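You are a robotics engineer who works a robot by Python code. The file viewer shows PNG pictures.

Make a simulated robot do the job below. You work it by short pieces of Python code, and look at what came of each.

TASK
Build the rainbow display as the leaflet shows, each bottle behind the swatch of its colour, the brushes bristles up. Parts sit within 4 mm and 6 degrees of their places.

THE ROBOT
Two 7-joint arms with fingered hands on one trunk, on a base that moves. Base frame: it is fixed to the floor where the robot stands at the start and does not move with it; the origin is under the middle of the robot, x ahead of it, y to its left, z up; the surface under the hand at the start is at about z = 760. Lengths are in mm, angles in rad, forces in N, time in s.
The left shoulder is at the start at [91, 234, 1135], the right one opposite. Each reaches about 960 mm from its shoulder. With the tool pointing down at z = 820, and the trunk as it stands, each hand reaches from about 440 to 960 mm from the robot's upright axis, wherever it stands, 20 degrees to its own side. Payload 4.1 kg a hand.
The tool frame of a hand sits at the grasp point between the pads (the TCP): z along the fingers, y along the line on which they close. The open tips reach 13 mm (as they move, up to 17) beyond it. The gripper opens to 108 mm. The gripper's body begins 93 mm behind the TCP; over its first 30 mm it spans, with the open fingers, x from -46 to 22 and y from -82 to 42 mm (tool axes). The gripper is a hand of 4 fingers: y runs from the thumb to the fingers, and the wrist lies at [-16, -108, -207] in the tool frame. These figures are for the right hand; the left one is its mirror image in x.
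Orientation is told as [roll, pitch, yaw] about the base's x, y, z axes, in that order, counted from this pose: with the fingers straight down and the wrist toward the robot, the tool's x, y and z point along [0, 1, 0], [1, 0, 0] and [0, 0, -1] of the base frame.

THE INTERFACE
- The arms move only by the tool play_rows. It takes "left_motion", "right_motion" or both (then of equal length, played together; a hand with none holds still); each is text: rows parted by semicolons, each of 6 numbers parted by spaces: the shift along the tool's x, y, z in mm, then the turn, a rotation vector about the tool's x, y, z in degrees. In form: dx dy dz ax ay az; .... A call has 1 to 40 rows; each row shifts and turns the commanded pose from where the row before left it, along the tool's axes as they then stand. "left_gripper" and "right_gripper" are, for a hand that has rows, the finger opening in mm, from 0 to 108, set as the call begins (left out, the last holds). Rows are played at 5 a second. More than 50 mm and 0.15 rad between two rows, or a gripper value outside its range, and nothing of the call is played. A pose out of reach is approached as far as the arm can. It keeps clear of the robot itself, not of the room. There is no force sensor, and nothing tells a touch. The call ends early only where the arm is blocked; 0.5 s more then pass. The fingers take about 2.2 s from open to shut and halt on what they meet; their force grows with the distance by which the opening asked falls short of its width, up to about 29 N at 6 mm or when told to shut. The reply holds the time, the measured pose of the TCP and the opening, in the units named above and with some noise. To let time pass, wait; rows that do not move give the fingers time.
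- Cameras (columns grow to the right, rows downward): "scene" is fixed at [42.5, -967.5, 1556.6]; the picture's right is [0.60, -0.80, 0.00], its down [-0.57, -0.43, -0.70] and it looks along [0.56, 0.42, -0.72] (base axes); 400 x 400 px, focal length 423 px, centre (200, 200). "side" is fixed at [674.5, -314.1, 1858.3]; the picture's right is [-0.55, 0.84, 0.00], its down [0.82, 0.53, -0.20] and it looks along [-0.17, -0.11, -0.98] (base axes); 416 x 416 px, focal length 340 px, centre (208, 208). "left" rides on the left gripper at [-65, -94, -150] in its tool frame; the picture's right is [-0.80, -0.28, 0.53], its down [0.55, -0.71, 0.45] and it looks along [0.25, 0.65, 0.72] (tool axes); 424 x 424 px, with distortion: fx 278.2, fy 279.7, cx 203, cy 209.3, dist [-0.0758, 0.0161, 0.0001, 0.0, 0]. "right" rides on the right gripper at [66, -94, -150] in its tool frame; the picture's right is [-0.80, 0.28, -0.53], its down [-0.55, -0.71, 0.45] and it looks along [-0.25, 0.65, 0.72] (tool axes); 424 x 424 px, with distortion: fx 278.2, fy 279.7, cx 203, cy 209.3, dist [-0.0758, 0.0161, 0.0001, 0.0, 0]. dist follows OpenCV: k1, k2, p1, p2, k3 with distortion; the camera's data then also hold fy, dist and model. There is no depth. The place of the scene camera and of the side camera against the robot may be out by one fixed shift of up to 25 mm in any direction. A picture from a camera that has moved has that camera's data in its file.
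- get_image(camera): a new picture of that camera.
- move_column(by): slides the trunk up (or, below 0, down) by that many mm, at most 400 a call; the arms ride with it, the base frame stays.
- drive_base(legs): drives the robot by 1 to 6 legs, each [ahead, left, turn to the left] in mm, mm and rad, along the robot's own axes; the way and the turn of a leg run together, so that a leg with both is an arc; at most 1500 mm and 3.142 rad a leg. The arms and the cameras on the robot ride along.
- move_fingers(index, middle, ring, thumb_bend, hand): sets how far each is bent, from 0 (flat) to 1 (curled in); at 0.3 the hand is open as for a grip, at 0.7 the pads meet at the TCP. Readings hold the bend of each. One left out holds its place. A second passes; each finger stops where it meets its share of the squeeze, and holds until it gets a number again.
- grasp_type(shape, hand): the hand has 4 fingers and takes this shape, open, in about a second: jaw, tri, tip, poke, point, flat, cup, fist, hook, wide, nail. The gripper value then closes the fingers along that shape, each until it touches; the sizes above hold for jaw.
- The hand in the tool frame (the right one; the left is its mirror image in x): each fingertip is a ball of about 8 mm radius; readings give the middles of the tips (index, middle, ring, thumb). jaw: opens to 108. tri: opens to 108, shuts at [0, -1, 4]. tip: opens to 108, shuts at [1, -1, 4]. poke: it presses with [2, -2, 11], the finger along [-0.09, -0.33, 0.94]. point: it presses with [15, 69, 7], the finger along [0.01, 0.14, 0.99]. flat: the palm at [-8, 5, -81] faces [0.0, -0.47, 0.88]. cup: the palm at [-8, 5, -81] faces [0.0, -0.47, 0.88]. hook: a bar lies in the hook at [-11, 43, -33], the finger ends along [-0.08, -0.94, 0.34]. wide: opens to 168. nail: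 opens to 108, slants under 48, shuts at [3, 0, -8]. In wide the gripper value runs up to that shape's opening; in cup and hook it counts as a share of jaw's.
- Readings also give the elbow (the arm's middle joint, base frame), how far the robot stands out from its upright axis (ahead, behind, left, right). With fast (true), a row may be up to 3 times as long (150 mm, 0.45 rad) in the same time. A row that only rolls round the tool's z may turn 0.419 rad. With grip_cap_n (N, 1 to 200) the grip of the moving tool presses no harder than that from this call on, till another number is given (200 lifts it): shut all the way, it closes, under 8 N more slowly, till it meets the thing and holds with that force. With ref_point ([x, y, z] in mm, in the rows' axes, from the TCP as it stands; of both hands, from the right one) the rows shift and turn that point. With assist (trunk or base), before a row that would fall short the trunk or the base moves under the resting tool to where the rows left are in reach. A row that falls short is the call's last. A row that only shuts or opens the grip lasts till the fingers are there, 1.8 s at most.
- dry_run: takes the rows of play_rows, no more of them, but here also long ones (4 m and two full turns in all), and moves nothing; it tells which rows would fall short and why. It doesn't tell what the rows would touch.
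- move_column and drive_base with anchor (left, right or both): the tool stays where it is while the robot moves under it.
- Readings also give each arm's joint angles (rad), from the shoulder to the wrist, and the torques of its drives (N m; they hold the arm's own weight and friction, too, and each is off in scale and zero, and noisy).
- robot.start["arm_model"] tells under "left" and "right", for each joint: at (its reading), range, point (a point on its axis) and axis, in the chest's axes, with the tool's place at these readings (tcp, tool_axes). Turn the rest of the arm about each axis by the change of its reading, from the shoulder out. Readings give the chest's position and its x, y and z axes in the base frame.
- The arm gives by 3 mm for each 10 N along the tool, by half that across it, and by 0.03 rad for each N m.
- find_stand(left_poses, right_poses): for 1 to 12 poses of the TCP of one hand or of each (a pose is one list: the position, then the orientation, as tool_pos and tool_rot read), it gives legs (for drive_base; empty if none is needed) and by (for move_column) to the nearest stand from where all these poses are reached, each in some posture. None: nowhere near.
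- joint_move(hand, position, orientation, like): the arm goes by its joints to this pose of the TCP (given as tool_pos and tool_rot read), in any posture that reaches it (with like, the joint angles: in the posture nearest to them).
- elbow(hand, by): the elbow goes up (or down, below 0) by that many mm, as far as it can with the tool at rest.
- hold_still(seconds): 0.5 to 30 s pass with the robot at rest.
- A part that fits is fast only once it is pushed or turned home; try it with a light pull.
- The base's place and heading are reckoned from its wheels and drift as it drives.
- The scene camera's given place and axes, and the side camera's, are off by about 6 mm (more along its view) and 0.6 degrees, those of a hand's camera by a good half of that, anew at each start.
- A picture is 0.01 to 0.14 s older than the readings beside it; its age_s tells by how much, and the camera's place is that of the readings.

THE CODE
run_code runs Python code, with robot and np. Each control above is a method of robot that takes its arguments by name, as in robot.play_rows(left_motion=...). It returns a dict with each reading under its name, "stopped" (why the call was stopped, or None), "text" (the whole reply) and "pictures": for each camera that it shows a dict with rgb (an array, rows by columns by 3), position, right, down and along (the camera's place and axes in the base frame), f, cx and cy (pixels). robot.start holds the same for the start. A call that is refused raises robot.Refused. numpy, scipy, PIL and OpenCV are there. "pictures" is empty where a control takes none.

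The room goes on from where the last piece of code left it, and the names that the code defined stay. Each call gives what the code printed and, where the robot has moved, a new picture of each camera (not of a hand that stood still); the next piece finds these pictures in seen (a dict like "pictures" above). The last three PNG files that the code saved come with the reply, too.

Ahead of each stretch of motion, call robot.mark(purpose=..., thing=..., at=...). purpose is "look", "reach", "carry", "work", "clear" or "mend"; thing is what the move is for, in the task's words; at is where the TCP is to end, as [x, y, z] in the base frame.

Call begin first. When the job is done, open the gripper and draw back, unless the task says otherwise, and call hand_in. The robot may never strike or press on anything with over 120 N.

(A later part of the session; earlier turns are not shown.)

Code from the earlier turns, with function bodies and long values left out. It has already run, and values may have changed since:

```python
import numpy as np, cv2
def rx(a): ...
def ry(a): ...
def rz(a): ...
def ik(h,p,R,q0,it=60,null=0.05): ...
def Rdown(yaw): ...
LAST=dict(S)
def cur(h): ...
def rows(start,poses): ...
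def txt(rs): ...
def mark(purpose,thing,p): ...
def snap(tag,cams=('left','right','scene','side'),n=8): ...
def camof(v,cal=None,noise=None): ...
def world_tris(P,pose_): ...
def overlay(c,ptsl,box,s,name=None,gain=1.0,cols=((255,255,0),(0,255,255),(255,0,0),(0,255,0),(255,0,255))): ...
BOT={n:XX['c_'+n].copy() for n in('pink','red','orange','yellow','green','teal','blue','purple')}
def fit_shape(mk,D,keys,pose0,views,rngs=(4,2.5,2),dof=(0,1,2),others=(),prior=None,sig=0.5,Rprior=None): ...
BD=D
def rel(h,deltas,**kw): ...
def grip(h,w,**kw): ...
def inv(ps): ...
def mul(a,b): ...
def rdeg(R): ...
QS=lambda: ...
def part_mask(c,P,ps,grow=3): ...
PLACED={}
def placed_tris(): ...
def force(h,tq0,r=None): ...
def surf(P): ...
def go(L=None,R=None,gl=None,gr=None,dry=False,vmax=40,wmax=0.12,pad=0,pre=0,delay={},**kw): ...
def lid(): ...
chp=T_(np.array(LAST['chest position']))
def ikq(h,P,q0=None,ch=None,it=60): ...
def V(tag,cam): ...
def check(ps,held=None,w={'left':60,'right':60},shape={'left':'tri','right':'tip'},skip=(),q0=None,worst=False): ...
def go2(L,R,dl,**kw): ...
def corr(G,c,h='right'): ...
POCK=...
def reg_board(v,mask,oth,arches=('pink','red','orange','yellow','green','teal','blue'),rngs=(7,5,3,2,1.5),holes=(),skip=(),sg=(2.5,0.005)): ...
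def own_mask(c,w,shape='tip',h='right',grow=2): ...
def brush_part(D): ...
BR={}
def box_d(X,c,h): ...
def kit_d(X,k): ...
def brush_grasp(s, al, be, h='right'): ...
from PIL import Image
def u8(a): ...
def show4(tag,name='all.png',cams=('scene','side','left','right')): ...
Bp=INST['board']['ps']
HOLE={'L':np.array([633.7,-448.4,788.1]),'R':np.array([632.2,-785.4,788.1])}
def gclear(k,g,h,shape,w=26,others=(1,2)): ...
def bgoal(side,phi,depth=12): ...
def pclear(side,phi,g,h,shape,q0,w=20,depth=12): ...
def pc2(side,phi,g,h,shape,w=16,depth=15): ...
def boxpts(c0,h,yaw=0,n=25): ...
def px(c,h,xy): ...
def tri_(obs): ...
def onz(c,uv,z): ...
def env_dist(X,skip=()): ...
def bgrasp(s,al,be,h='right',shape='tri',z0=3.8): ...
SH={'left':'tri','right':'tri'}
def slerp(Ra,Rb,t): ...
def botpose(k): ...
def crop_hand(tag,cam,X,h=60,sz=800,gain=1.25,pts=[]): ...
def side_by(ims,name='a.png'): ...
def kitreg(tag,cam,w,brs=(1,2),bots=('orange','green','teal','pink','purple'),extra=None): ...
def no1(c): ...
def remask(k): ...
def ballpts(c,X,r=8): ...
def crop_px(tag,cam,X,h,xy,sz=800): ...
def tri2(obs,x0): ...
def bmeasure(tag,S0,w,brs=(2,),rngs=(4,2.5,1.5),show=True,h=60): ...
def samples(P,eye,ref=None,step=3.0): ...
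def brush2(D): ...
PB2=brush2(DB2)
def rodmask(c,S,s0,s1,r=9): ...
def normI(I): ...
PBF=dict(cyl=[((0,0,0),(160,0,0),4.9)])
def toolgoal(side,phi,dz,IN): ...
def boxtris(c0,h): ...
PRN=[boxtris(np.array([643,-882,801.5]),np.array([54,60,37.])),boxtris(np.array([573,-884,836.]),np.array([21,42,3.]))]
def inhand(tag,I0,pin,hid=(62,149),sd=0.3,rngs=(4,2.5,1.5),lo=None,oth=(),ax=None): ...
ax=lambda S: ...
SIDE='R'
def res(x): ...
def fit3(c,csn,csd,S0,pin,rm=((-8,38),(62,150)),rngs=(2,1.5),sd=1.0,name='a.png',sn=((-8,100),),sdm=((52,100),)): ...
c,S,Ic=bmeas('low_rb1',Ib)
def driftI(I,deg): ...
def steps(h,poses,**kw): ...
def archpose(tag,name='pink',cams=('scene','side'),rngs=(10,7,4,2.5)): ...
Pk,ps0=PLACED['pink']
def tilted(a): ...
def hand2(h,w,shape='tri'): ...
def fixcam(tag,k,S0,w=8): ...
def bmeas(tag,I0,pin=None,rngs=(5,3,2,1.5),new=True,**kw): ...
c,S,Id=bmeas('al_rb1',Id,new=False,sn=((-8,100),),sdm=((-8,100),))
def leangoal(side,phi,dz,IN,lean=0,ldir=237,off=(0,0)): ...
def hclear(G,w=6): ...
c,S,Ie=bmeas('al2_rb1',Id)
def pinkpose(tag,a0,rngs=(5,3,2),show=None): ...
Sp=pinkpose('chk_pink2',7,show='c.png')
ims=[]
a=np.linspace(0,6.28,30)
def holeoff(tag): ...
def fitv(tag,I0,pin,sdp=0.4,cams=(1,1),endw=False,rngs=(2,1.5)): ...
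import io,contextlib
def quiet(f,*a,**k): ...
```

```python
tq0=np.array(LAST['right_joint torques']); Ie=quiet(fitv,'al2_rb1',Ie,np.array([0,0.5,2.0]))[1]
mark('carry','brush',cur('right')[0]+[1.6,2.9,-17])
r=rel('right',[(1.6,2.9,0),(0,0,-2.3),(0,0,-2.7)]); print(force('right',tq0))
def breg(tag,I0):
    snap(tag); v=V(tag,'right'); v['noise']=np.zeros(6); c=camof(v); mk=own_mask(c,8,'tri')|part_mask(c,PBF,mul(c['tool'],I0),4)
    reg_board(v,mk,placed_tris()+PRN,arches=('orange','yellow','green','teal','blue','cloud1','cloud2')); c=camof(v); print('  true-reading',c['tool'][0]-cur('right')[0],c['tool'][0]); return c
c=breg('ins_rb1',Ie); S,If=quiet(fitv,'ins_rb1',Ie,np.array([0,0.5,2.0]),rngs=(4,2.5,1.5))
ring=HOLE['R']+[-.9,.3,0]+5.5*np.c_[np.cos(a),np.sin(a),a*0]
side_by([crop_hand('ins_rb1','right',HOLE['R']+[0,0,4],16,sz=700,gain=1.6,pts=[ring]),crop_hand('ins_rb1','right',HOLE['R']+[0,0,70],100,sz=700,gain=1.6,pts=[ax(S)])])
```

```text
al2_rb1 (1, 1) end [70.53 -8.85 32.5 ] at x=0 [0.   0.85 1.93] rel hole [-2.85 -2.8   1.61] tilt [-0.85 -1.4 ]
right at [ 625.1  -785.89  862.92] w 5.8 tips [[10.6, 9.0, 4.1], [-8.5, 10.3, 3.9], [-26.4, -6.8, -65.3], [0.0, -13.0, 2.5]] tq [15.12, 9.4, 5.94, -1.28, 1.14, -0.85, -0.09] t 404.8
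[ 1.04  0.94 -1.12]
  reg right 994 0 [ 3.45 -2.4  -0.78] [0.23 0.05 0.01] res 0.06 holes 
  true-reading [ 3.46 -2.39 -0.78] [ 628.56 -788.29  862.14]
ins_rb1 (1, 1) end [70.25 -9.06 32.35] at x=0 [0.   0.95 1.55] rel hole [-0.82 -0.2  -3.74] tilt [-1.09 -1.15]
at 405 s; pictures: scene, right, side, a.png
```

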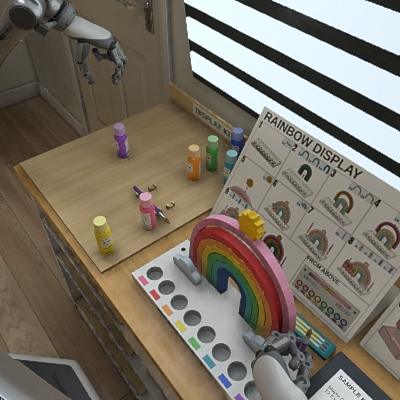

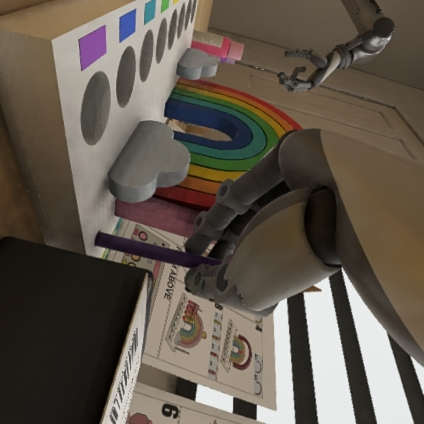

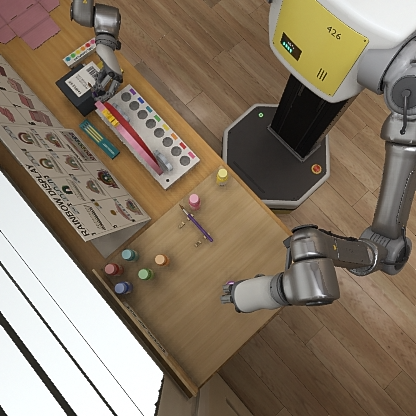

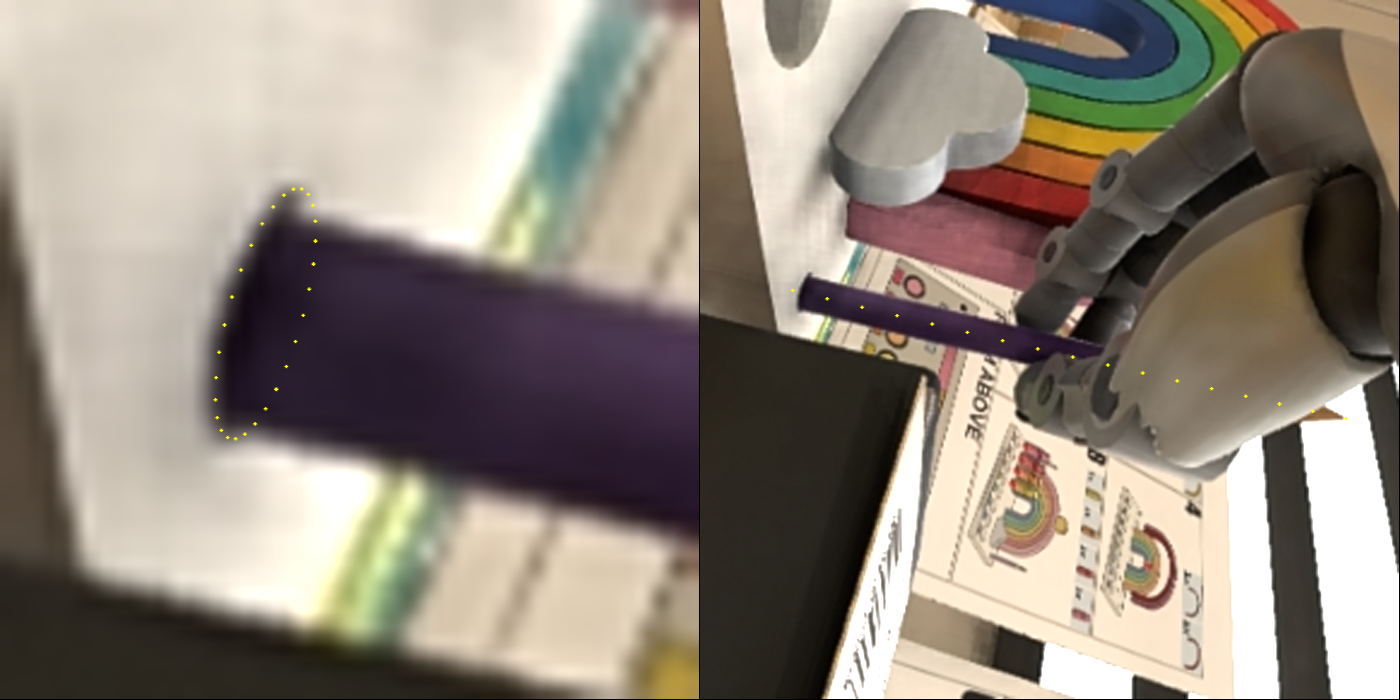

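```python
PINK0=PLACED['pink']; SUN0=PLACED['sun']; Mtilt=mul(Sp,inv(PINK0[1]))
PLACED['pink']=(PINK0[0],Sp); PLACED['sun']=(SUN0[0],mul(Mtilt,SUN0[1]))
print('now',hclear(c['tool']))
off=(-0.9,0.1)
for phi,dz,le in[(12,-8,1.5),(20,-12,1.5),(26,-16,1.2)]: print(phi,dz,le,hclear(leangoal('R',phi,dz,If,le,off=off)),hclear(leangoal('R',phi,dz,If,le,off=off),16))
Gs=[corr(leangoal('R',phi,dz,If,le,off=off),c) for phi,dz,le in[(11,-6.5,1.5),(17,-10,1.5),(22,-13,1.4),(24,-15,1.3)]]
print([np.round(g[0]-cur('right')[0],1) for g in Gs]); print(robot.dry_run(right_motion=txt(rows(cur('right'),Gs)))['text'].split('\n')[0])
```

```text
now {'p_pink': 5.1, 'p_cloud1': 32.4, 'p_cloud2': 212.6, 'printer': 19.6}
12 -8 1.5 {'p_pink': 5.5, 'p_cloud1': 30.1, 'p_cloud2': 213.4, 'printer': 15.1} {'p_pink': 4.6, 'p_cloud1': 27.6, 'p_cloud2': 211.9, 'printer': 14.4}
20 -12 1.5 {'p_pink': 8.5, 'p_cloud1': 28.9, 'p_cloud2': 216.7, 'printer': 10.7} {'p_pink': 8.0, 'p_cloud1': 25.7, 'p_cloud2': 215.2, 'printer': 10.0}
26 -16 1.2 {'p_pink': 10.2, 'p_cloud1': 26.2, 'p_cloud2': 218.5, 'printer': 6.7} {'p_pink': 9.2, 'p_cloud1': 24.0, 'p_cloud2': 216.1, 'printer': 6.1}
[array([ 0.2, -0.2, -2.7]), array([ 0.1, -0.7, -6.3]), array([ 0.2, -1. , -9.3]), array([  0.3,  -1. , -11.2])]
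every row is in reach
at 405 s; pictures: scene, side
```

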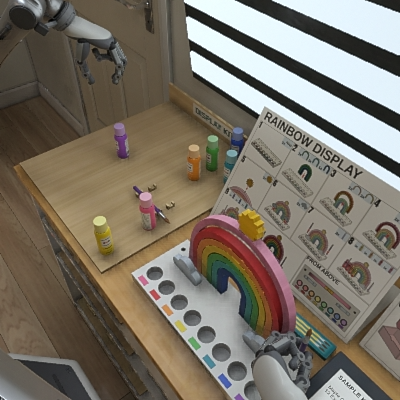

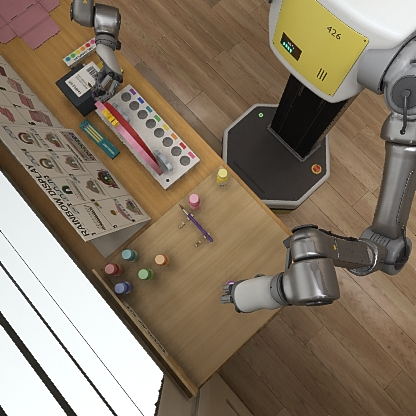

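```python
Gs=[corr(leangoal('R',phi,dz,If,le,off=off),c) for phi,dz,le in[(11,-6.5,1.5),(16,-10,1.5),(20,-13,1.4)]]
r=steps('right',Gs); print(force('right',tq0))
c=breg('seat_rb1',If); S,Ig=quiet(fitv,'seat_rb1',If,np.array([0,0.5,2.0]),rngs=(4,2.5,1.5))
side_by([crop_hand('seat_rb1','right',HOLE['R']+[0,0,70],100,sz=700,gain=1.6,pts=[ax(S)]),crop_hand('seat_rb1','scene',HOLE['R']+[0,0,80],90,sz=700,gain=1.3,pts=[ax(S)])])
```

```text
right at [ 624.95 -787.62  852.11] w 5.7 tips [[10.6, 9.0, 4.1], [-8.5, 10.3, 3.9], [-26.4, -6.8, -65.3], [0.0, -13.0, 2.5]] t 405.9 None
[ 0.25  1.97 -1.4 ]
  reg right 828 0 [ 2.75 -1.45  0.63] [ 0.16 -0.02  0.09] res 0.07 holes 
  true-reading [ 2.76 -1.44  0.63] [ 627.72 -789.06  852.74]
seat_rb1 (1, 1) end [ 68.16 -10.13  35.09] at x=0 [0.   0.62 1.93] rel hole [  1.    -0.53 -12.43] tilt [-2.99 -1.43]
at 406 s; pictures: scene, right, side, a.png
```

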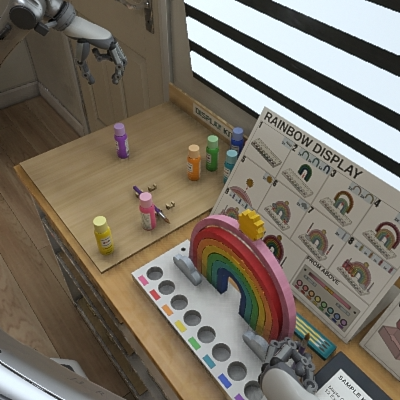

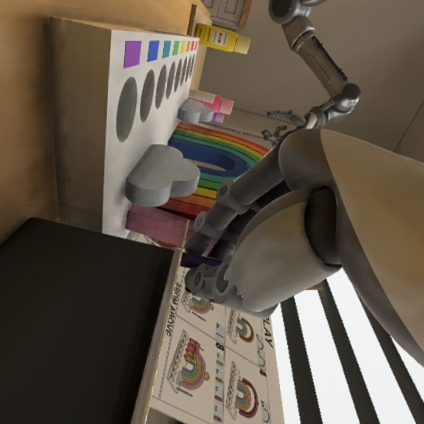

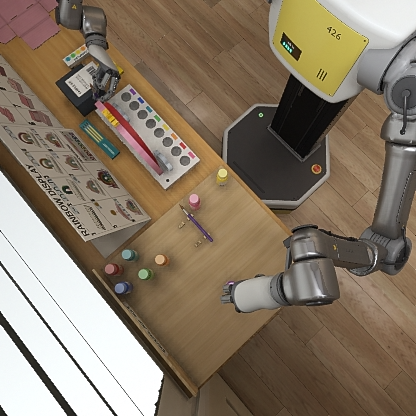

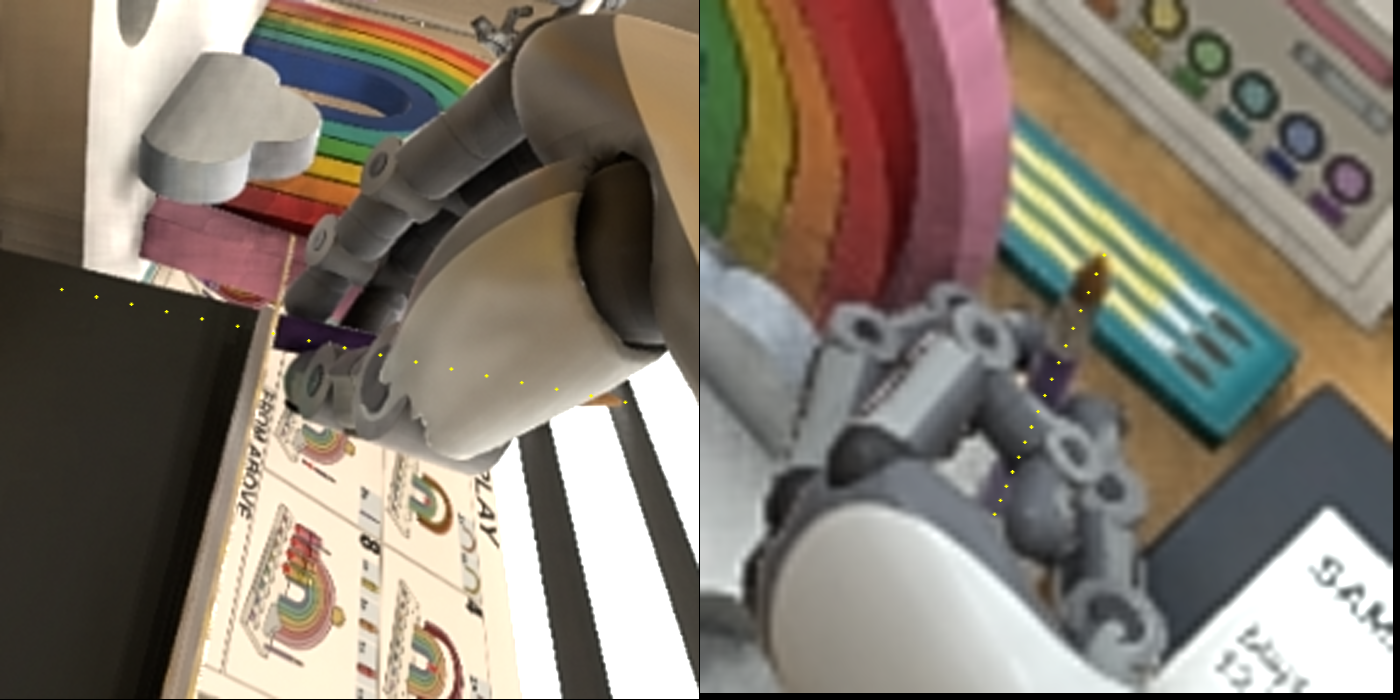

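```python
P0=cur('right'); zt=P0[1][:,2]
mark('clear','brush',P0[0]-zt*38)
wp=[(P0[0]-zt*38+[0,0,4],P0[1],14)]
ps=go(R=wp,dry=True,pre=2); check(ps,w={'left':40,'right':17},shape=SH)
r=go(R=wp,gr=17,pre=2)
snap('done_rb1'); v=V('done_rb1','right'); v['noise']=np.zeros(6); c=camof(v)
S0=(HOLE['R']+[-.9,.2,-17],S[1]); mk=own_mask(c,17,'tri')|part_mask(c,PBF,S0,6)
reg_board(v,mk,placed_tris()+PRN,arches=('orange','yellow','green','teal','blue','cloud1','cloud2')); c=camof(v)
side_by([crop_hand('done_rb1','right',HOLE['R']+[0,0,70],110,sz=600,gain=1.6,pts=[ax(S0)]),crop_hand('done_rb1','scene',HOLE['R']+[0,0,80],70,sz=600,gain=1.3,pts=[ax(S0)]),crop_hand('done_rb1','side',HOLE['R']+[0,0,80],70,sz=600,gain=1.3,pts=[ax(S0)])])
```

```text
7 rows; every row is in reach
  right hand (8, 'printer', 0) floor (49, 0) arm (76, 'printer', 0) held None q [  66.   86. -122.   85. -138.  -64.  142.] 
  arm-arm [364, 364, 364, 364, 364, 364, 364]
right at [ 591.78 -800.94  873.12] err [-0.29 -0.97  2.5 ] rot err [-0.02 -0.03 -0.17] w 15.1 q [  68.   87. -125.   86. -137.  -65.  141.] t 408.4
  reg right 921 0 [ 3.19 -0.77 -0.69] [0.15 0.03 0.04] res 0.07 holes
at 408 s; pictures: scene, right, side, a.png
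```

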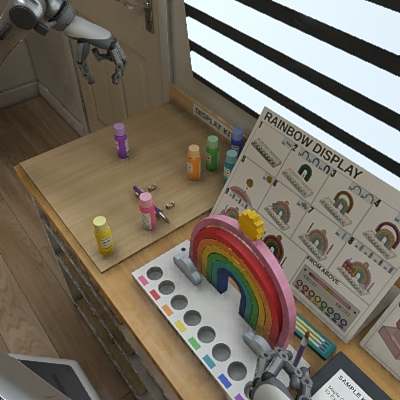

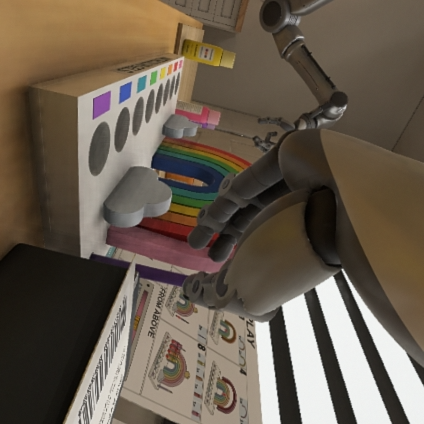

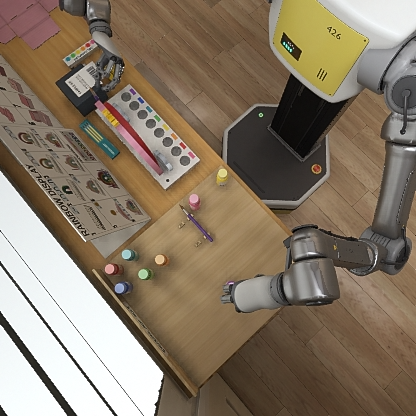

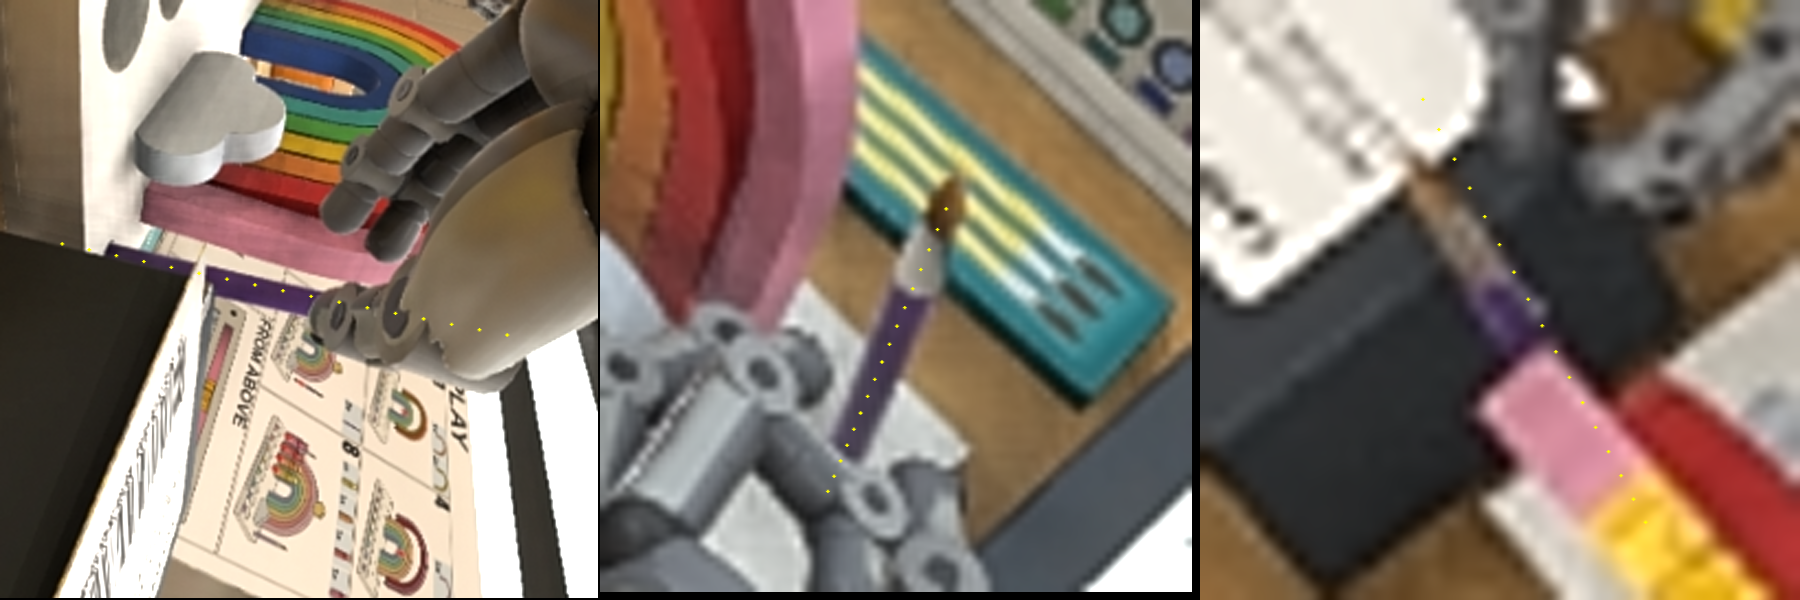

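```python
Xc=HOLE['R']+[0,0,80]
Xt,rs=tri2([crop_px('done_rb1','scene',Xc,70,(358,168),600),crop_px('done_rb1','side',Xc,70,(203,152),600)],np.array([632,-785,930.])); print(Xt,rs)
d=Xt-(HOLE['R']+[-.9,.3,-9]); d/=np.linalg.norm(d); z=np.cross(d,[0,1,0]); z/=np.linalg.norm(z); S0=(Xt-159*d,np.c_[d,np.cross(z,d),z])
csn=fixcam('done_rb1','scene',S0,17); csd=fixcam('done_rb1','side',S0,17)
vw=[(c,own_mask(c,17,'tri')),(csn,rodmask(csn,S0,-8,35)),(csd,rodmask(csd,S0,-8,100))]
Sb1,_,vis=fit_shape(lambda D:PB2,{},[],S0,vw,rngs=(3,2,1.5),dof=(0,1,2,3,4),sig=0.35,others=placed_tris()+PRN+[lid()]); print(Sb1[0]-HOLE['R'],np.degrees(Sb1[1][:2,0]))
PLACED['brush1']=(PBF,Sb1); BR.pop(1,None)
print({k:v for k,v in Pk.items() if k!='poly'} if isinstance(Pk,dict) else Pk)
```

```text
[ 632.79 -784.33  928.36] [-0.  0. -0.  0.]
  shift scene [0.06 0.03]
  shift side [ 0.   -0.01]
  fit n [29, 96, 53] med 0.17 sd [0.65 0.58 0.47 0.43 0.5 ]
[  0.67   0.47 -19.49] [-0.36 -0.09]
{'o': array([[ -61.7 , -138.65],
       [   0.  , -138.65],
       [  12.08, -138.12],
       [  24.08, -136.54],
       [  35.89, -133.93],
       [  47.42, -130.29],
       [  58.6 , -125.66],
       [  69.32, -120.07],
       [  79.53, -113.58],
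       [  89.12, -106.21],
       [  98.04,  -98.04],
       [ 106.21,  -89.12],
       [ 113.58,  -79.53],
       [ 120.07,  -69.33],
       [ 125.66,  -58.6 ],
       [ 130.29,  -47.42],
       [ 133.93,  -35.89],
       [ 136.54,  -24.08],
       [ 138.12,  -12.08],
       [ 138.65,    0.  ],
       [ 138.12,   12.08],
       [ 136.54,   24.08],
       [ 133.93,   35.89],
       [ 130.29,   47.42],
       [ 125.66,   58.6 ],
       [ 120.07,   69.32],
       [ 113.58,   79.53],
       [ 106.21,   89.12],
       [  98.04,   98.04],
       [  89.12,  106.21],
       [  79.53,  113.58],
       [  69.32,  120.07],
       [  58.6 ,  125.66],
       [  47.42,  130.29],
       [  35.89,  133.93],
       [  24.08,  136.54],
       [  12.08,  138.12],
       [   0.  ,  138.65],
       [ -61.7 ,  138.65],
       [ -61.7 ,  124.35],
       [   0.  ,  124.35],
       [  10.84,  123.88],
       [  21.59,  122.46],
       [  32.18,  120.11],
       [  42.53,  116.85],
       [  52.55,  112.7 ],
       [  62.17,  107.69],
       [  71.32,  101.86],
       [  79.93,   95.26],
       [  87.93,   87.93],
       [  95.26,   79.93],
       [ 101.86,   71.32],
       [ 107.69,   62.17],
       [ 112.7 ,   52.55],
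       [ 116.85,   42.53],
       [ 120.11,   32.18],
       [ 122.46,   21.59],
       [ 123.88,   10.84],
       [ 124.35,    0.  ],
       [ 123.88,  -10.84],
       [ 122.46,  -21.59],
       [ 120.11,  -32.18],
       [ 116.85,  -42.53],
       [ 112.7 ,  -52.55],
       [ 107.69,  -62.17],
       [ 101.86,  -71.32],
       [  95.26,  -79.93],
       [  87.93,  -87.93],
       [  79.93,  -95.26],
       [  71.32, -101.86],
       [  62.17, -107.69],
       [  52.55, -112.7 ],
       [  42.53, -116.85],
       [  32.18, -120.11],
       [  21.59, -122.46],
       [  10.84, -123.88],
       [   0.  , -124.35],
       [ -61.7 , -124.35]]), 't': 17.35, 'cyl': [((-61.7, 131.5, 0), (-75.5, 131.5, 0), 3.0), ((-61.7, -131.5, 0), (-75.5, -131.5, 0), 3.0), ((138.65, 0, 0), (150.65, 0, 0), 3.0)], 'quads': [(0, 1, 76, 77), (1, 2, 75, 76), (2, 3, 74, 75), (3, 4, 73, 74), (4, 5, 72, 73), (5, 6, 71, 72), (6, 7, 70, 71), (7, 8, 69, 70), (8, 9, 68, 69), (9, 10, 67, 68), (10, 11, 66, 67), (11, 12, 65, 66), (12, 13, 64, 65), (13, 14, 63, 64), (14, 15, 62, 63), (15, 16, 61, 62), (16, 17, 60, 61), (17, 18, 59, 60), (18, 19, 58, 59), (19, 20, 57, 58), (20, 21, 56, 57), (21, 22, 55, 56), (22, 23, 54, 55), (23, 24, 53, 54), (24, 25, 52, 53), (25, 26, 51, 52), (26, 27, 50, 51), (27, 28, 49, 50), (28, 29, 48, 49), (29, 30, 47, 48), (30, 31, 46, 47), (31, 32, 45, 46), (32, 33, 44, 45), (33, 34, 43, 44), (34, 35, 42, 43), (35, 36, 41, 42), (36, 37, 40, 41), (37, 38, 39, 40)]}
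at 408 s; pictures: none, as the robot has not moved
```

```python
th=np.radians(34); rad=np.array([0,-np.sin(th),np.cos(th)]); RP=rx(24)@Rdown(0); print(RP)
GP=(PINK0[1][0]+rad*136,RP); P0=cur('right'); print(GP[0])
OFF=np.array([-2.5,1.5,0.3])  # reading minus truth
HP=(GP[0]-RP[:,2]*38+OFF+[3,0,0],RP)
for wp in [[((585,-800,935),slerp(P0[1],RP,0.15)),((600,-775,1010),slerp(P0[1],RP,0.6)),((630,-725,1025),RP),HP],
           [((590,-810,930),slerp(P0[1],RP,0.1)),((620,-800,1010),slerp(P0[1],RP,0.55)),((636,-735,1025),RP),HP]]:
    ps=go(R=wp,dry=True,vmax=42,wmax=0.13); check(ps,w={'left':40,'right':70},shape=SH)
check({'right':[GP]},w={'left':40,'right':70},shape=SH,q0={'right':ikq('right',HP,np.radians([50,70,-90,110,0,-60,90]))[0]})
```

```text
[[ 0.    1.    0.  ]
 [ 0.91  0.    0.41]
 [ 0.41  0.   -0.91]]
[ 632.25 -693.41  962.53]
20 rows; right hand would fall short: row 7, 8, 9, 10, 11, 12, 13, 14, 15, 17 (row 7: joint 3, 7 at its end (1 is at the shoulder); short by 11.0 mm and 0.122 rad; another posture of the arm reaches the last pose; with assist the robot looks for a place from which the rows are in reach)
right fingertips at the last pose, as now bent (base frame): [[449.0, -840.0, 996.0], [444.0, -857.0, 989.0], [411.0, -891.0, 1040.0], [414.0, -840.0, 992.0]]
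  right hand (26, 'p_pink', 19) floor (76, 0) arm (122, 'printer', 0) held None q [  99.   98. -130.  128.   37.  -15.   94.] 
  arm-arm [364, 364, 363, 363, 363, 362, 360, 359, 359, 359, 357, 357, 358, 358, 361, 358, 359, 359, 360, 361]
20 rows; right hand would fall short: row 6, 7, 8, 9, 10, 11, 12, 13, 14, 15, 17 (row 6: joint 3, 7 at its end (1 is at the shoulder); short by 5.0 mm and 0.052 rad; another posture of the arm reaches the last pose; with assist the robot looks for a place from which the rows are in reach)
right fingertips at the last pose, as now bent (base frame): [[448.0, -839.0, 996.0], [444.0, -856.0, 989.0], [411.0, -891.0, 1040.0], [414.0, -840.0, 992.0]]
  right hand (26, 'p_pink', 19) floor (78, 0) arm (123, 'printer', 0) held None q [  98.   98. -129.  129.   38.  -15.   94.] 
  arm-arm [364, 363, 363, 363, 362, 361, 360, 359, 358, 358, 358, 357, 358, 358, 361, 357, 359, 359, 360, 361]
  right hand (8, 'p_pink', 0) floor (162, 0) arm (189, 'p_sun', 0) held None q [ 46.  95. -72. 130.  44. -26.  83.] 
  arm-arm [366]
at 408 s; pictures: scene, side
```

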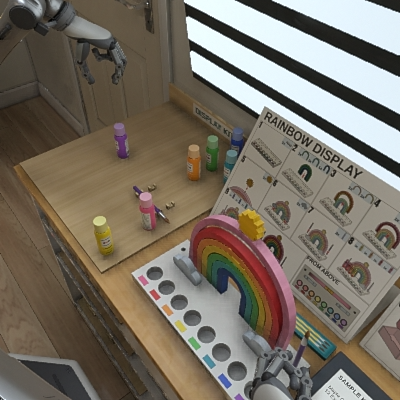

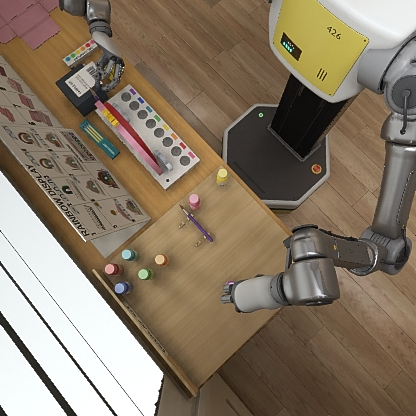

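```python
Ra=rz(-45)@P0[1]
for wp in [[((575,-770,915),rz(-25)@P0[1]),((580,-720,970),slerp(Ra,RP,0.25)),((615,-715,1030),slerp(Ra,RP,0.8)),HP],
           [((575,-760,905),rz(-30)@P0[1]),((580,-700,950),slerp(rz(-55)@P0[1],RP,0.2)),((610,-710,1030),slerp(rz(-55)@P0[1],RP,0.75)),HP]]:
    ps=go(R=wp,dry=True,vmax=42,wmax=0.13); check(ps,w={'left':40,'right':60},shape=SH)
```

```text
21 rows; every row is in reach
  right hand (20, 'p_red', 8) floor (73, 0) arm (121, 'printer', 0) held None q [ 72. 100. -98. 131.  50. -22.  82.] 
  arm-arm [364, 364, 364, 364, 365, 365, 365, 365, 365, 365, 365, 364, 364, 364, 364, 364, 363, 363, 363, 363, 363]
22 rows; every row is in reach
  right hand (5, 'p_red', 10) floor (71, 0) arm (119, 'printer', 0) held None q [ 67. 100. -91. 131.  51. -23.  80.] 
  arm-arm [364, 364, 364, 365, 365, 365, 365, 365, 365, 365, 365, 365, 365, 365, 364, 364, 364, 364, 364, 364, 364, 364]
at 408 s; pictures: scene, side
```

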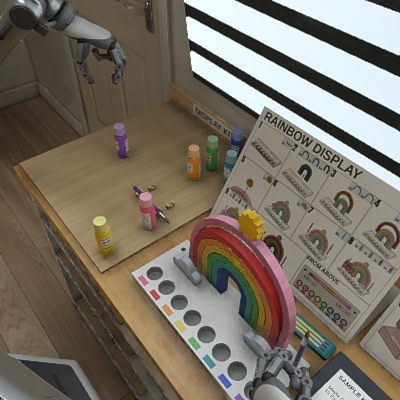

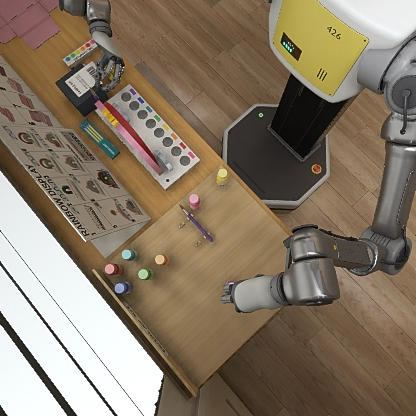

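```python
wp=[((570,-775,915),rz(-25)@P0[1]),((570,-728,975),slerp(Ra,RP,0.25)),((612,-718,1035),slerp(Ra,RP,0.8)),HP]
ps=go(R=wp,dry=True,vmax=42,wmax=0.13); check(ps,w={'left':40,'right':72},shape=SH)
```

```text
21 rows; every row is in reach
  right hand (27, 'p_pink', 20) floor (73, 0) arm (121, 'printer', 0) held None q [ 72. 100. -97. 131.  50. -22.  82.] 
  arm-arm [364, 364, 364, 364, 365, 365, 365, 365, 365, 365, 365, 364, 364, 364, 364, 364, 363, 363, 363, 363, 363]
at 408 s; pictures: scene, side
```

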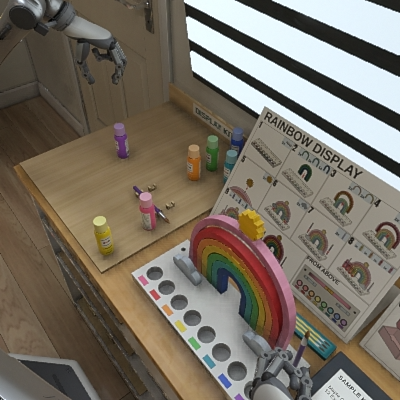

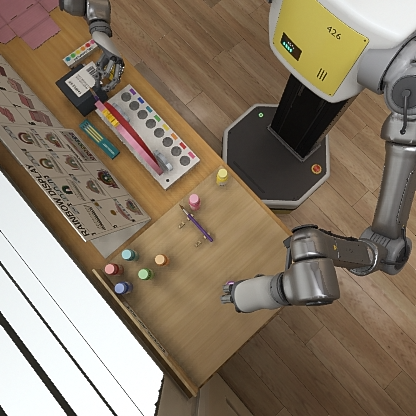

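```python
mark('mend','pink arch',GP[0])
r=go(R=wp,gr=72,vmax=42,wmax=0.13); print(r['stopped'],LAST['right_fingertips'])
def areg(tag,w,arches=('red','orange','yellow','green','teal','blue','cloud1','cloud2')):
    snap(tag); v=V(tag,'right'); v['noise']=np.zeros(6); c=camof(v); mk=own_mask(c,w,'tri')
    reg_board(v,mk,placed_tris()+PRN,arches=arches); c=camof(v); print('  true-reading',c['tool'][0]-cur('right')[0],c['tool'][0]); return c
c=areg('hv_mend',72)
pts=[surf(PLACED[k][0])[::9]@PLACED[k][1][1].T+PLACED[k][1][0] for k in('pink','red')]
side_by([Image.fromarray(overlay(c,[],(0,0,424,424),1.9,None,1.2)),crop_hand('hv_mend','side',GP[0],130,gain=1.1)])
```

```text
right at [ 634.92 -706.4   995.89] err [ 2.17  0.97 -1.65] rot err [-0.2   0.11  0.09] w 72.6 q [  86.  100. -114.  130.   43.  -19.   87.] t 413.0
None [[9.6, 42.6, 4.6], [-9.8, 43.8, 3.4], [-27.1, -7.3, -60.5], [-4.5, -44.5, 2.3]]
  reg right 1441 0 [-1.21 -2.13 -0.93] [ 0.29 -0.17 -0.16] res 0.07 holes 
  true-reading [-1.21 -2.14 -0.92] [ 633.71 -708.54  994.97]
at 413 s; pictures: scene, right, side, a.png
```

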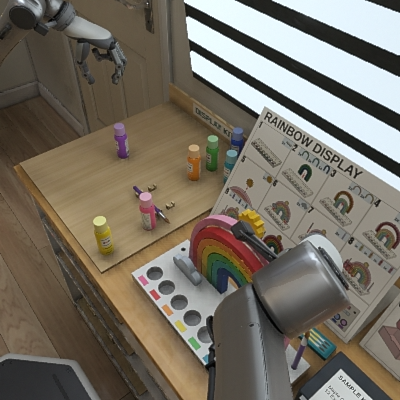

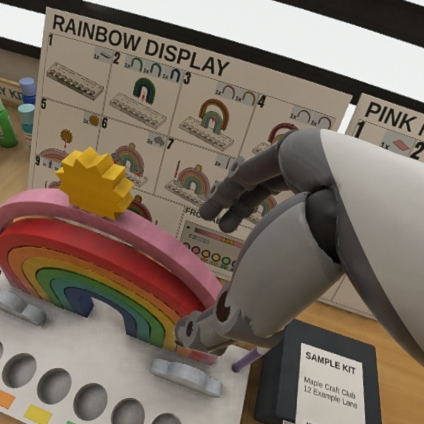

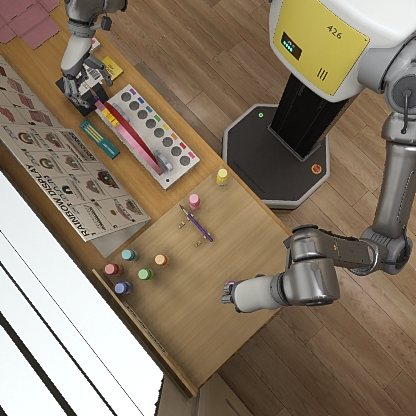

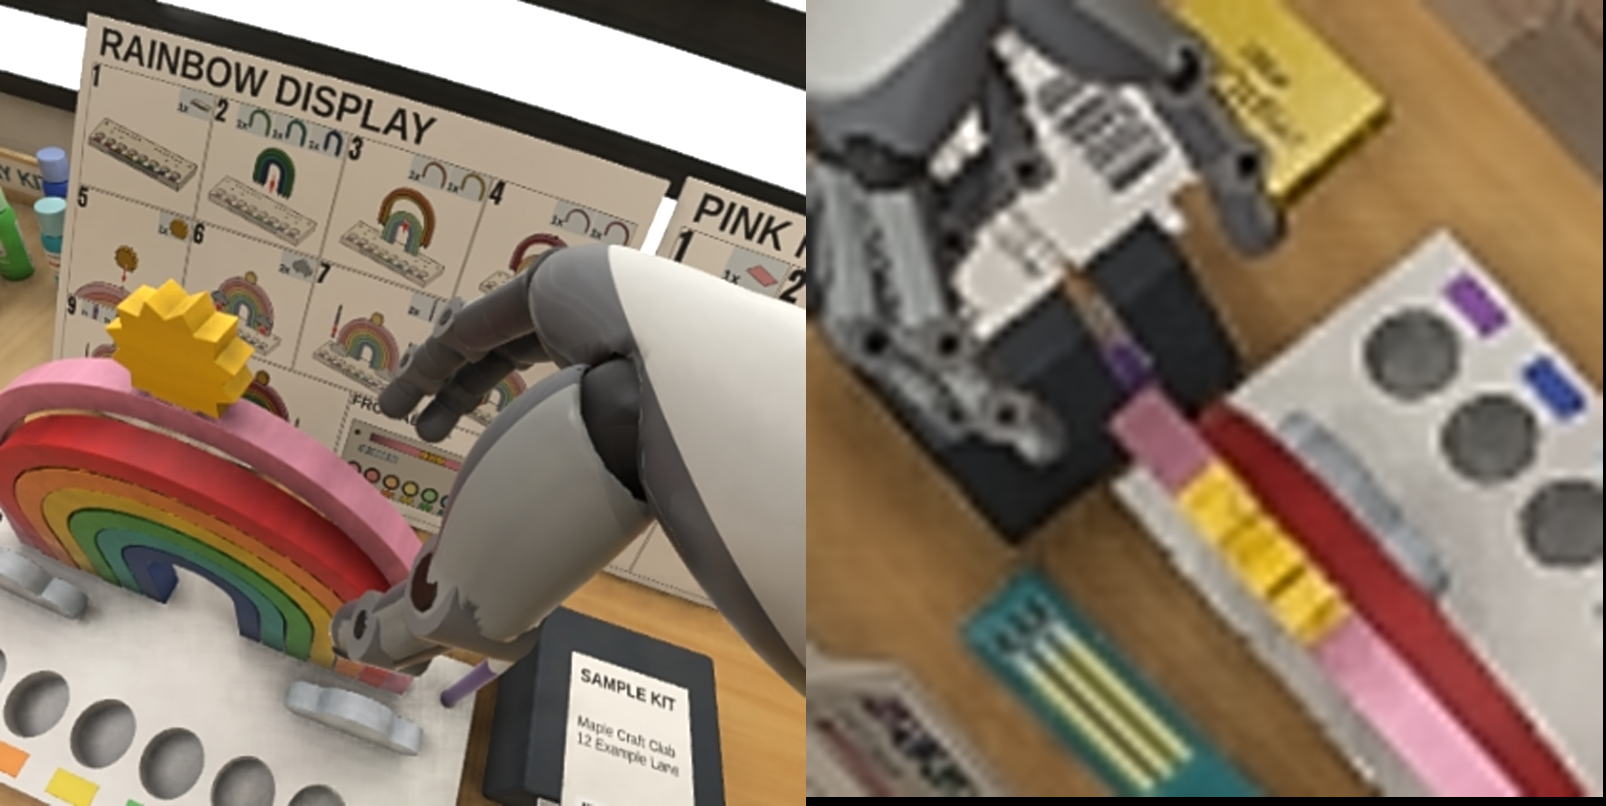

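```python
Gc=corr((GP[0]+[0,0.5,-1],GP[1]),c)
r=go(R=[Gc],vmax=14)
tq0=np.array(LAST['right_joint torques'])
grip('right',20,grip_cap_n=3)
print(force('right',tq0))
c=areg('mend1',20,arches=('orange','yellow','green','teal','blue','cloud1','cloud2'))
def pinkpose(tag,a0,rngs=(5,3,2),w=20,show='a.png'):
    vw=[]
    for k in('right','scene','side'):
        cf=camof(V(tag,k)); cf['tool']=camof(V(tag,'right'))['tool']; vw.append((cf,own_mask(cf,w,'tri',grow=1)))
    oth=[world_tris(*PLACED[n]) for n in PLACED if n not in('pink','sun')]+[lid()]
    S_,_,vis=fit_shape(lambda D:Pk,{},[],tilted(a0),vw,rngs=rngs,dof=range(6),others=oth); print(tag,a0,S_[0]-ps0[0],rdeg(S_[1]@ps0[1].T))
    if show: side_by([Image.fromarray(overlay(vw[0][0],[vis[0]],(0,0,424,424),1.9,None,1.2)),Image.fromarray(overlay(vw[2][0],[vis[2]],(70,70,190,190),6.6,None,1.2))],show)
    return S_
Sp=pinkpose('mend1',0)
```

```text
right at [ 632.52 -691.71  961.97] err [-0.94 -0.94 -0.47] rot err [ 0.1  -0.22 -0.18] w 72.6 q [  75.   97. -108.  129.   27.  -18.  101.] t 414.5
right w 21.8 tips [[9.1, 15.1, 4.2], [-8.5, 15.9, 4.0], [-27.8, -8.2, -62.4], [0.3, -17.8, 2.0]] at [ 632.8  -691.58  961.97] t 416.0
[ 2.    0.83 -1.22]
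  reg right 1279 0 [-1.14 -1.45 -0.17] [ 0.2  -0.17 -0.05] res 0.08 holes 
  true-reading [-1.13 -1.45 -0.18] [ 631.67 -693.03  961.79]
  fit n [233, 168, 374] med 0.11 sd [0.12 0.12 0.19 0.53 0.13 0.1 ]
mend1 0 [ 0.88  0.8  -0.24] [ 0.38 -0.05  0.  ]
at 416 s; pictures: scene, right, side, a.png
```

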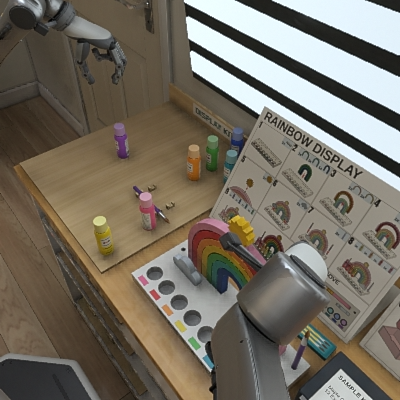

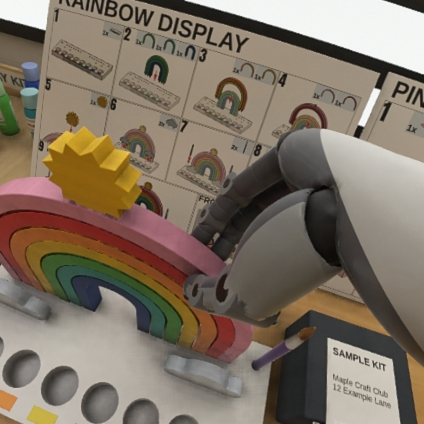

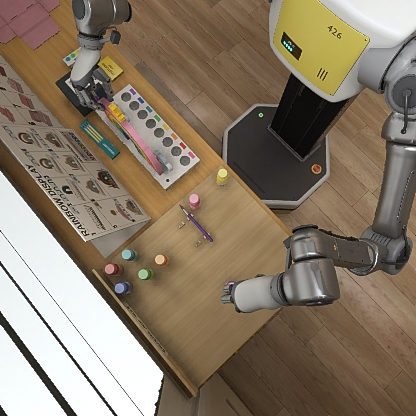

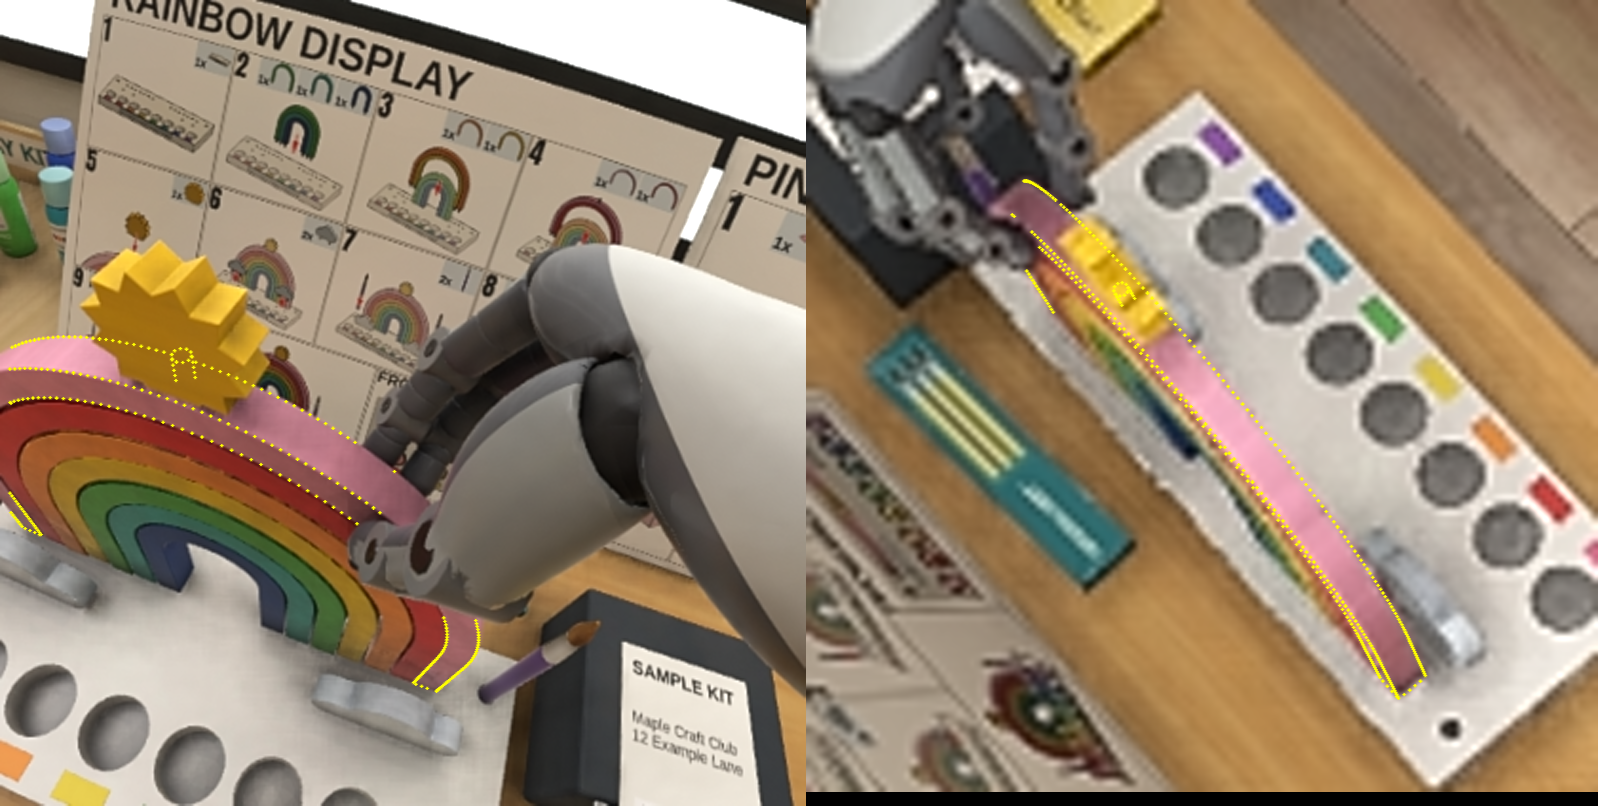

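```python
PLACED['pink']=(PINK0[0],(PINK0[1][0]+[0.6,0.5,0],PINK0[1][1])); PLACED['sun']=(SUN0[0],(SUN0[1][0]+[0.6,0,0],SUN0[1][1]))
PKT={k:Bp[0]+Bp[1]@[-86.2,b,0] for k,b in POCK.items()}; print(PKT); print(BOT); print(BD)
def Rb(yaw,tilt=0): return rz(yaw)@ry(-tilt)@Rdown(0)   # tilt>0: tool points forward
print(Rb(0,20))
qL=np.array(QS()['left'])
for k in('pink','yellow','green','teal','blue','purple'):
    out=[]
    for yaw in(-15,-30,-45,-60):
        q,e,mg=ik('left',PKT[k]+[0,0,78]-chp,Rb(yaw),qL,it=100); out.append('%d: e%.0f mg%d q2 %d q4 %d q6 %d'%(yaw,e,np.degrees(mg),*np.degrees(q[[1,3,5]])))
    print('pocket',k,out)
for k in BOT:
    out=[]
    for yaw in(0,-15,-30,-45):
        q,e,mg=ik('left',BOT[k]-[0,0,9]-chp,Rb(yaw),qL,it=100); out.append('%d: e%.0f mg%d q4 %d q6 %d'%(yaw,e,np.degrees(mg),*np.degrees(q[[3,5]])))
    print('kit',k,out)
```

```text
{'pink': array([ 547.49, -462.23,  788.25]), 'red': array([ 547.28, -506.33,  788.2 ]), 'orange': array([ 547.07, -550.43,  788.15]), 'yellow': array([ 546.86, -594.48,  788.1 ]), 'green': array([ 546.65, -638.53,  788.06]), 'teal': array([ 546.44, -682.58,  788.01]), 'blue': array([ 546.23, -726.83,  787.96]), 'purple': array([ 546.02, -770.73,  787.92])}
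{'pink': array([ 619.93, -328.94,  869.28]), 'red': array([ 935.01, -334.28,  868.33]), 'orange': array([ 810.06, -260.6 ,  870.2 ]), 'yellow': array([ 503.35, -330.35,  870.01]), 'green': array([ 872.88, -259.95,  868.83]), 'teal': array([ 872.9 , -334.8 ,  869.14]), 'blue': array([ 948.03, -274.3 ,  868.39]), 'purple': array([707.92, -64.35, 869.81])}
{'r': 16.845833892047793, 'h': 75.56648342247297, 'rc': 13.50664139797469, 'h2': 75.24631662133616, 'H': 99.44101913093142}
[[ 0.    0.94  0.34]
 [ 1.    0.    0.  ]
 [ 0.    0.34 -0.94]]
pocket pink ['-15: e0 mg14 q2 16 q4 121 q6 -100', '-30: e0 mg20 q2 22 q4 123 q6 -86', '-45: e0 mg20 q2 25 q4 123 q6 -77', '-60: e0 mg21 q2 27 q4 122 q6 -69']
pocket yellow ['-15: e0 mg25 q2 2 q4 103 q6 -89', '-30: e0 mg29 q2 6 q4 105 q6 -81', '-45: e0 mg31 q2 8 q4 106 q6 -73', '-60: e0 mg33 q2 10 q4 105 q6 -65']
pocket green ['-15: e0 mg19 q2 -3 q4 95 q6 -85', '-30: e0 mg23 q2 0 q4 97 q6 -78', '-45: e0 mg25 q2 2 q4 98 q6 -70', '-60: e0 mg27 q2 4 q4 98 q6 -63']
pocket teal ['-15: e0 mg13 q2 -9 q4 86 q6 -82', '-30: e0 mg17 q2 -5 q4 89 q6 -75', '-45: e0 mg20 q2 -2 q4 90 q6 -67', '-60: e0 mg22 q2 0 q4 90 q6 -59']
pocket blue ['-15: e0 mg6 q2 -16 q4 75 q6 -78', '-30: e0 mg10 q2 -12 q4 79 q6 -71', '-45: e0 mg13 q2 -9 q4 81 q6 -63', '-60: e0 mg15 q2 -7 q4 81 q6 -55']
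pocket purple ['-15: e26 mg0 q2 -23 q4 61 q6 -72', '-30: e0 mg3 q2 -19 q4 67 q6 -66', '-45: e0 mg6 q2 -16 q4 69 q6 -58', '-60: e0 mg9 q2 -13 q4 70 q6 -50']
kit pink ['0: e0 mg12 q4 121 q6 -102', '-15: e0 mg19 q4 124 q6 -86', '-30: e0 mg18 q4 125 q6 -76', '-45: e0 mg19 q4 124 q6 -69']
kit red ['0: e0 mg33 q4 47 q6 -59', '-15: e0 mg35 q4 48 q6 -54', '-30: e0 mg36 q4 45 q6 -51', '-45: e0 mg32 q4 34 q6 -51']
kit orange ['0: e0 mg37 q4 92 q6 -77', '-15: e0 mg45 q4 93 q6 -69', '-30: e0 mg51 q4 92 q6 -63', '-45: e0 mg54 q4 89 q6 -60']
kit yellow ['0: e0 mg12 q4 128 q6 -102', '-15: e0 mg9 q4 134 q6 -104', '-30: e0 mg3 q4 140 q6 -91', '-45: e0 mg3 q4 140 q6 -78']
kit green ['0: e0 mg43 q4 76 q6 -71', '-15: e0 mg49 q4 76 q6 -64', '-30: e0 mg50 q4 75 q6 -60', '-45: e0 mg50 q4 71 q6 -59']
kit teal ['0: e0 mg40 q4 70 q6 -71', '-15: e0 mg43 q4 71 q6 -64', '-30: e0 mg44 q4 71 q6 -59', '-45: e0 mg44 q4 67 q6 -57']
kit blue ['0: e0 mg37 q4 47 q6 -59', '-15: e0 mg39 q4 48 q6 -54', '-30: e0 mg39 q4 43 q6 -52', '-45: e0 mg25 q4 27 q6 -51']
kit purple ['0: e0 mg27 q4 116 q6 -72', '-15: e0 mg29 q4 114 q6 -65', '-30: e0 mg31 q4 112 q6 -61', '-45: e0 mg35 q4 108 q6 -59']
at 416 s; pictures: none, as the robot has not moved
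```

```python
P0=cur('right'); PL=cur('left')
GB=(BOT['pink']-[0,0,8],Rb(-45))
L=[((650,-240,960),slerp(PL[1],GB[1],0.7)),(GB[0]+[0,0,55],GB[1]),(GB[0]+[0,0,32],GB[1],20)]
R=[(P0[0]-P0[1][:,2]*42,P0[1],16)]
ps=go2(L,R,2,dry=True); check(ps,w={'left':50,'right':38},shape=SH)
```

```text
10 rows; every row is in reach
  left hand (18, 'b_pink', 9) floor (82, 'arm', 8) arm (168, 'b_yellow', 9) held None q [ 33.  28. -44. 126.  33. -86.  25.] 
  right hand (11, 'p_pink', 0) floor (158, 0) arm (175, 'p_sun', 0) held None q [  79.  100. -105.  131.   49.  -21.   83.] 
  arm-arm [363, 363, 363, 363, 363, 362, 347, 320, 321, 322]
at 416 s; pictures: scene, side
```

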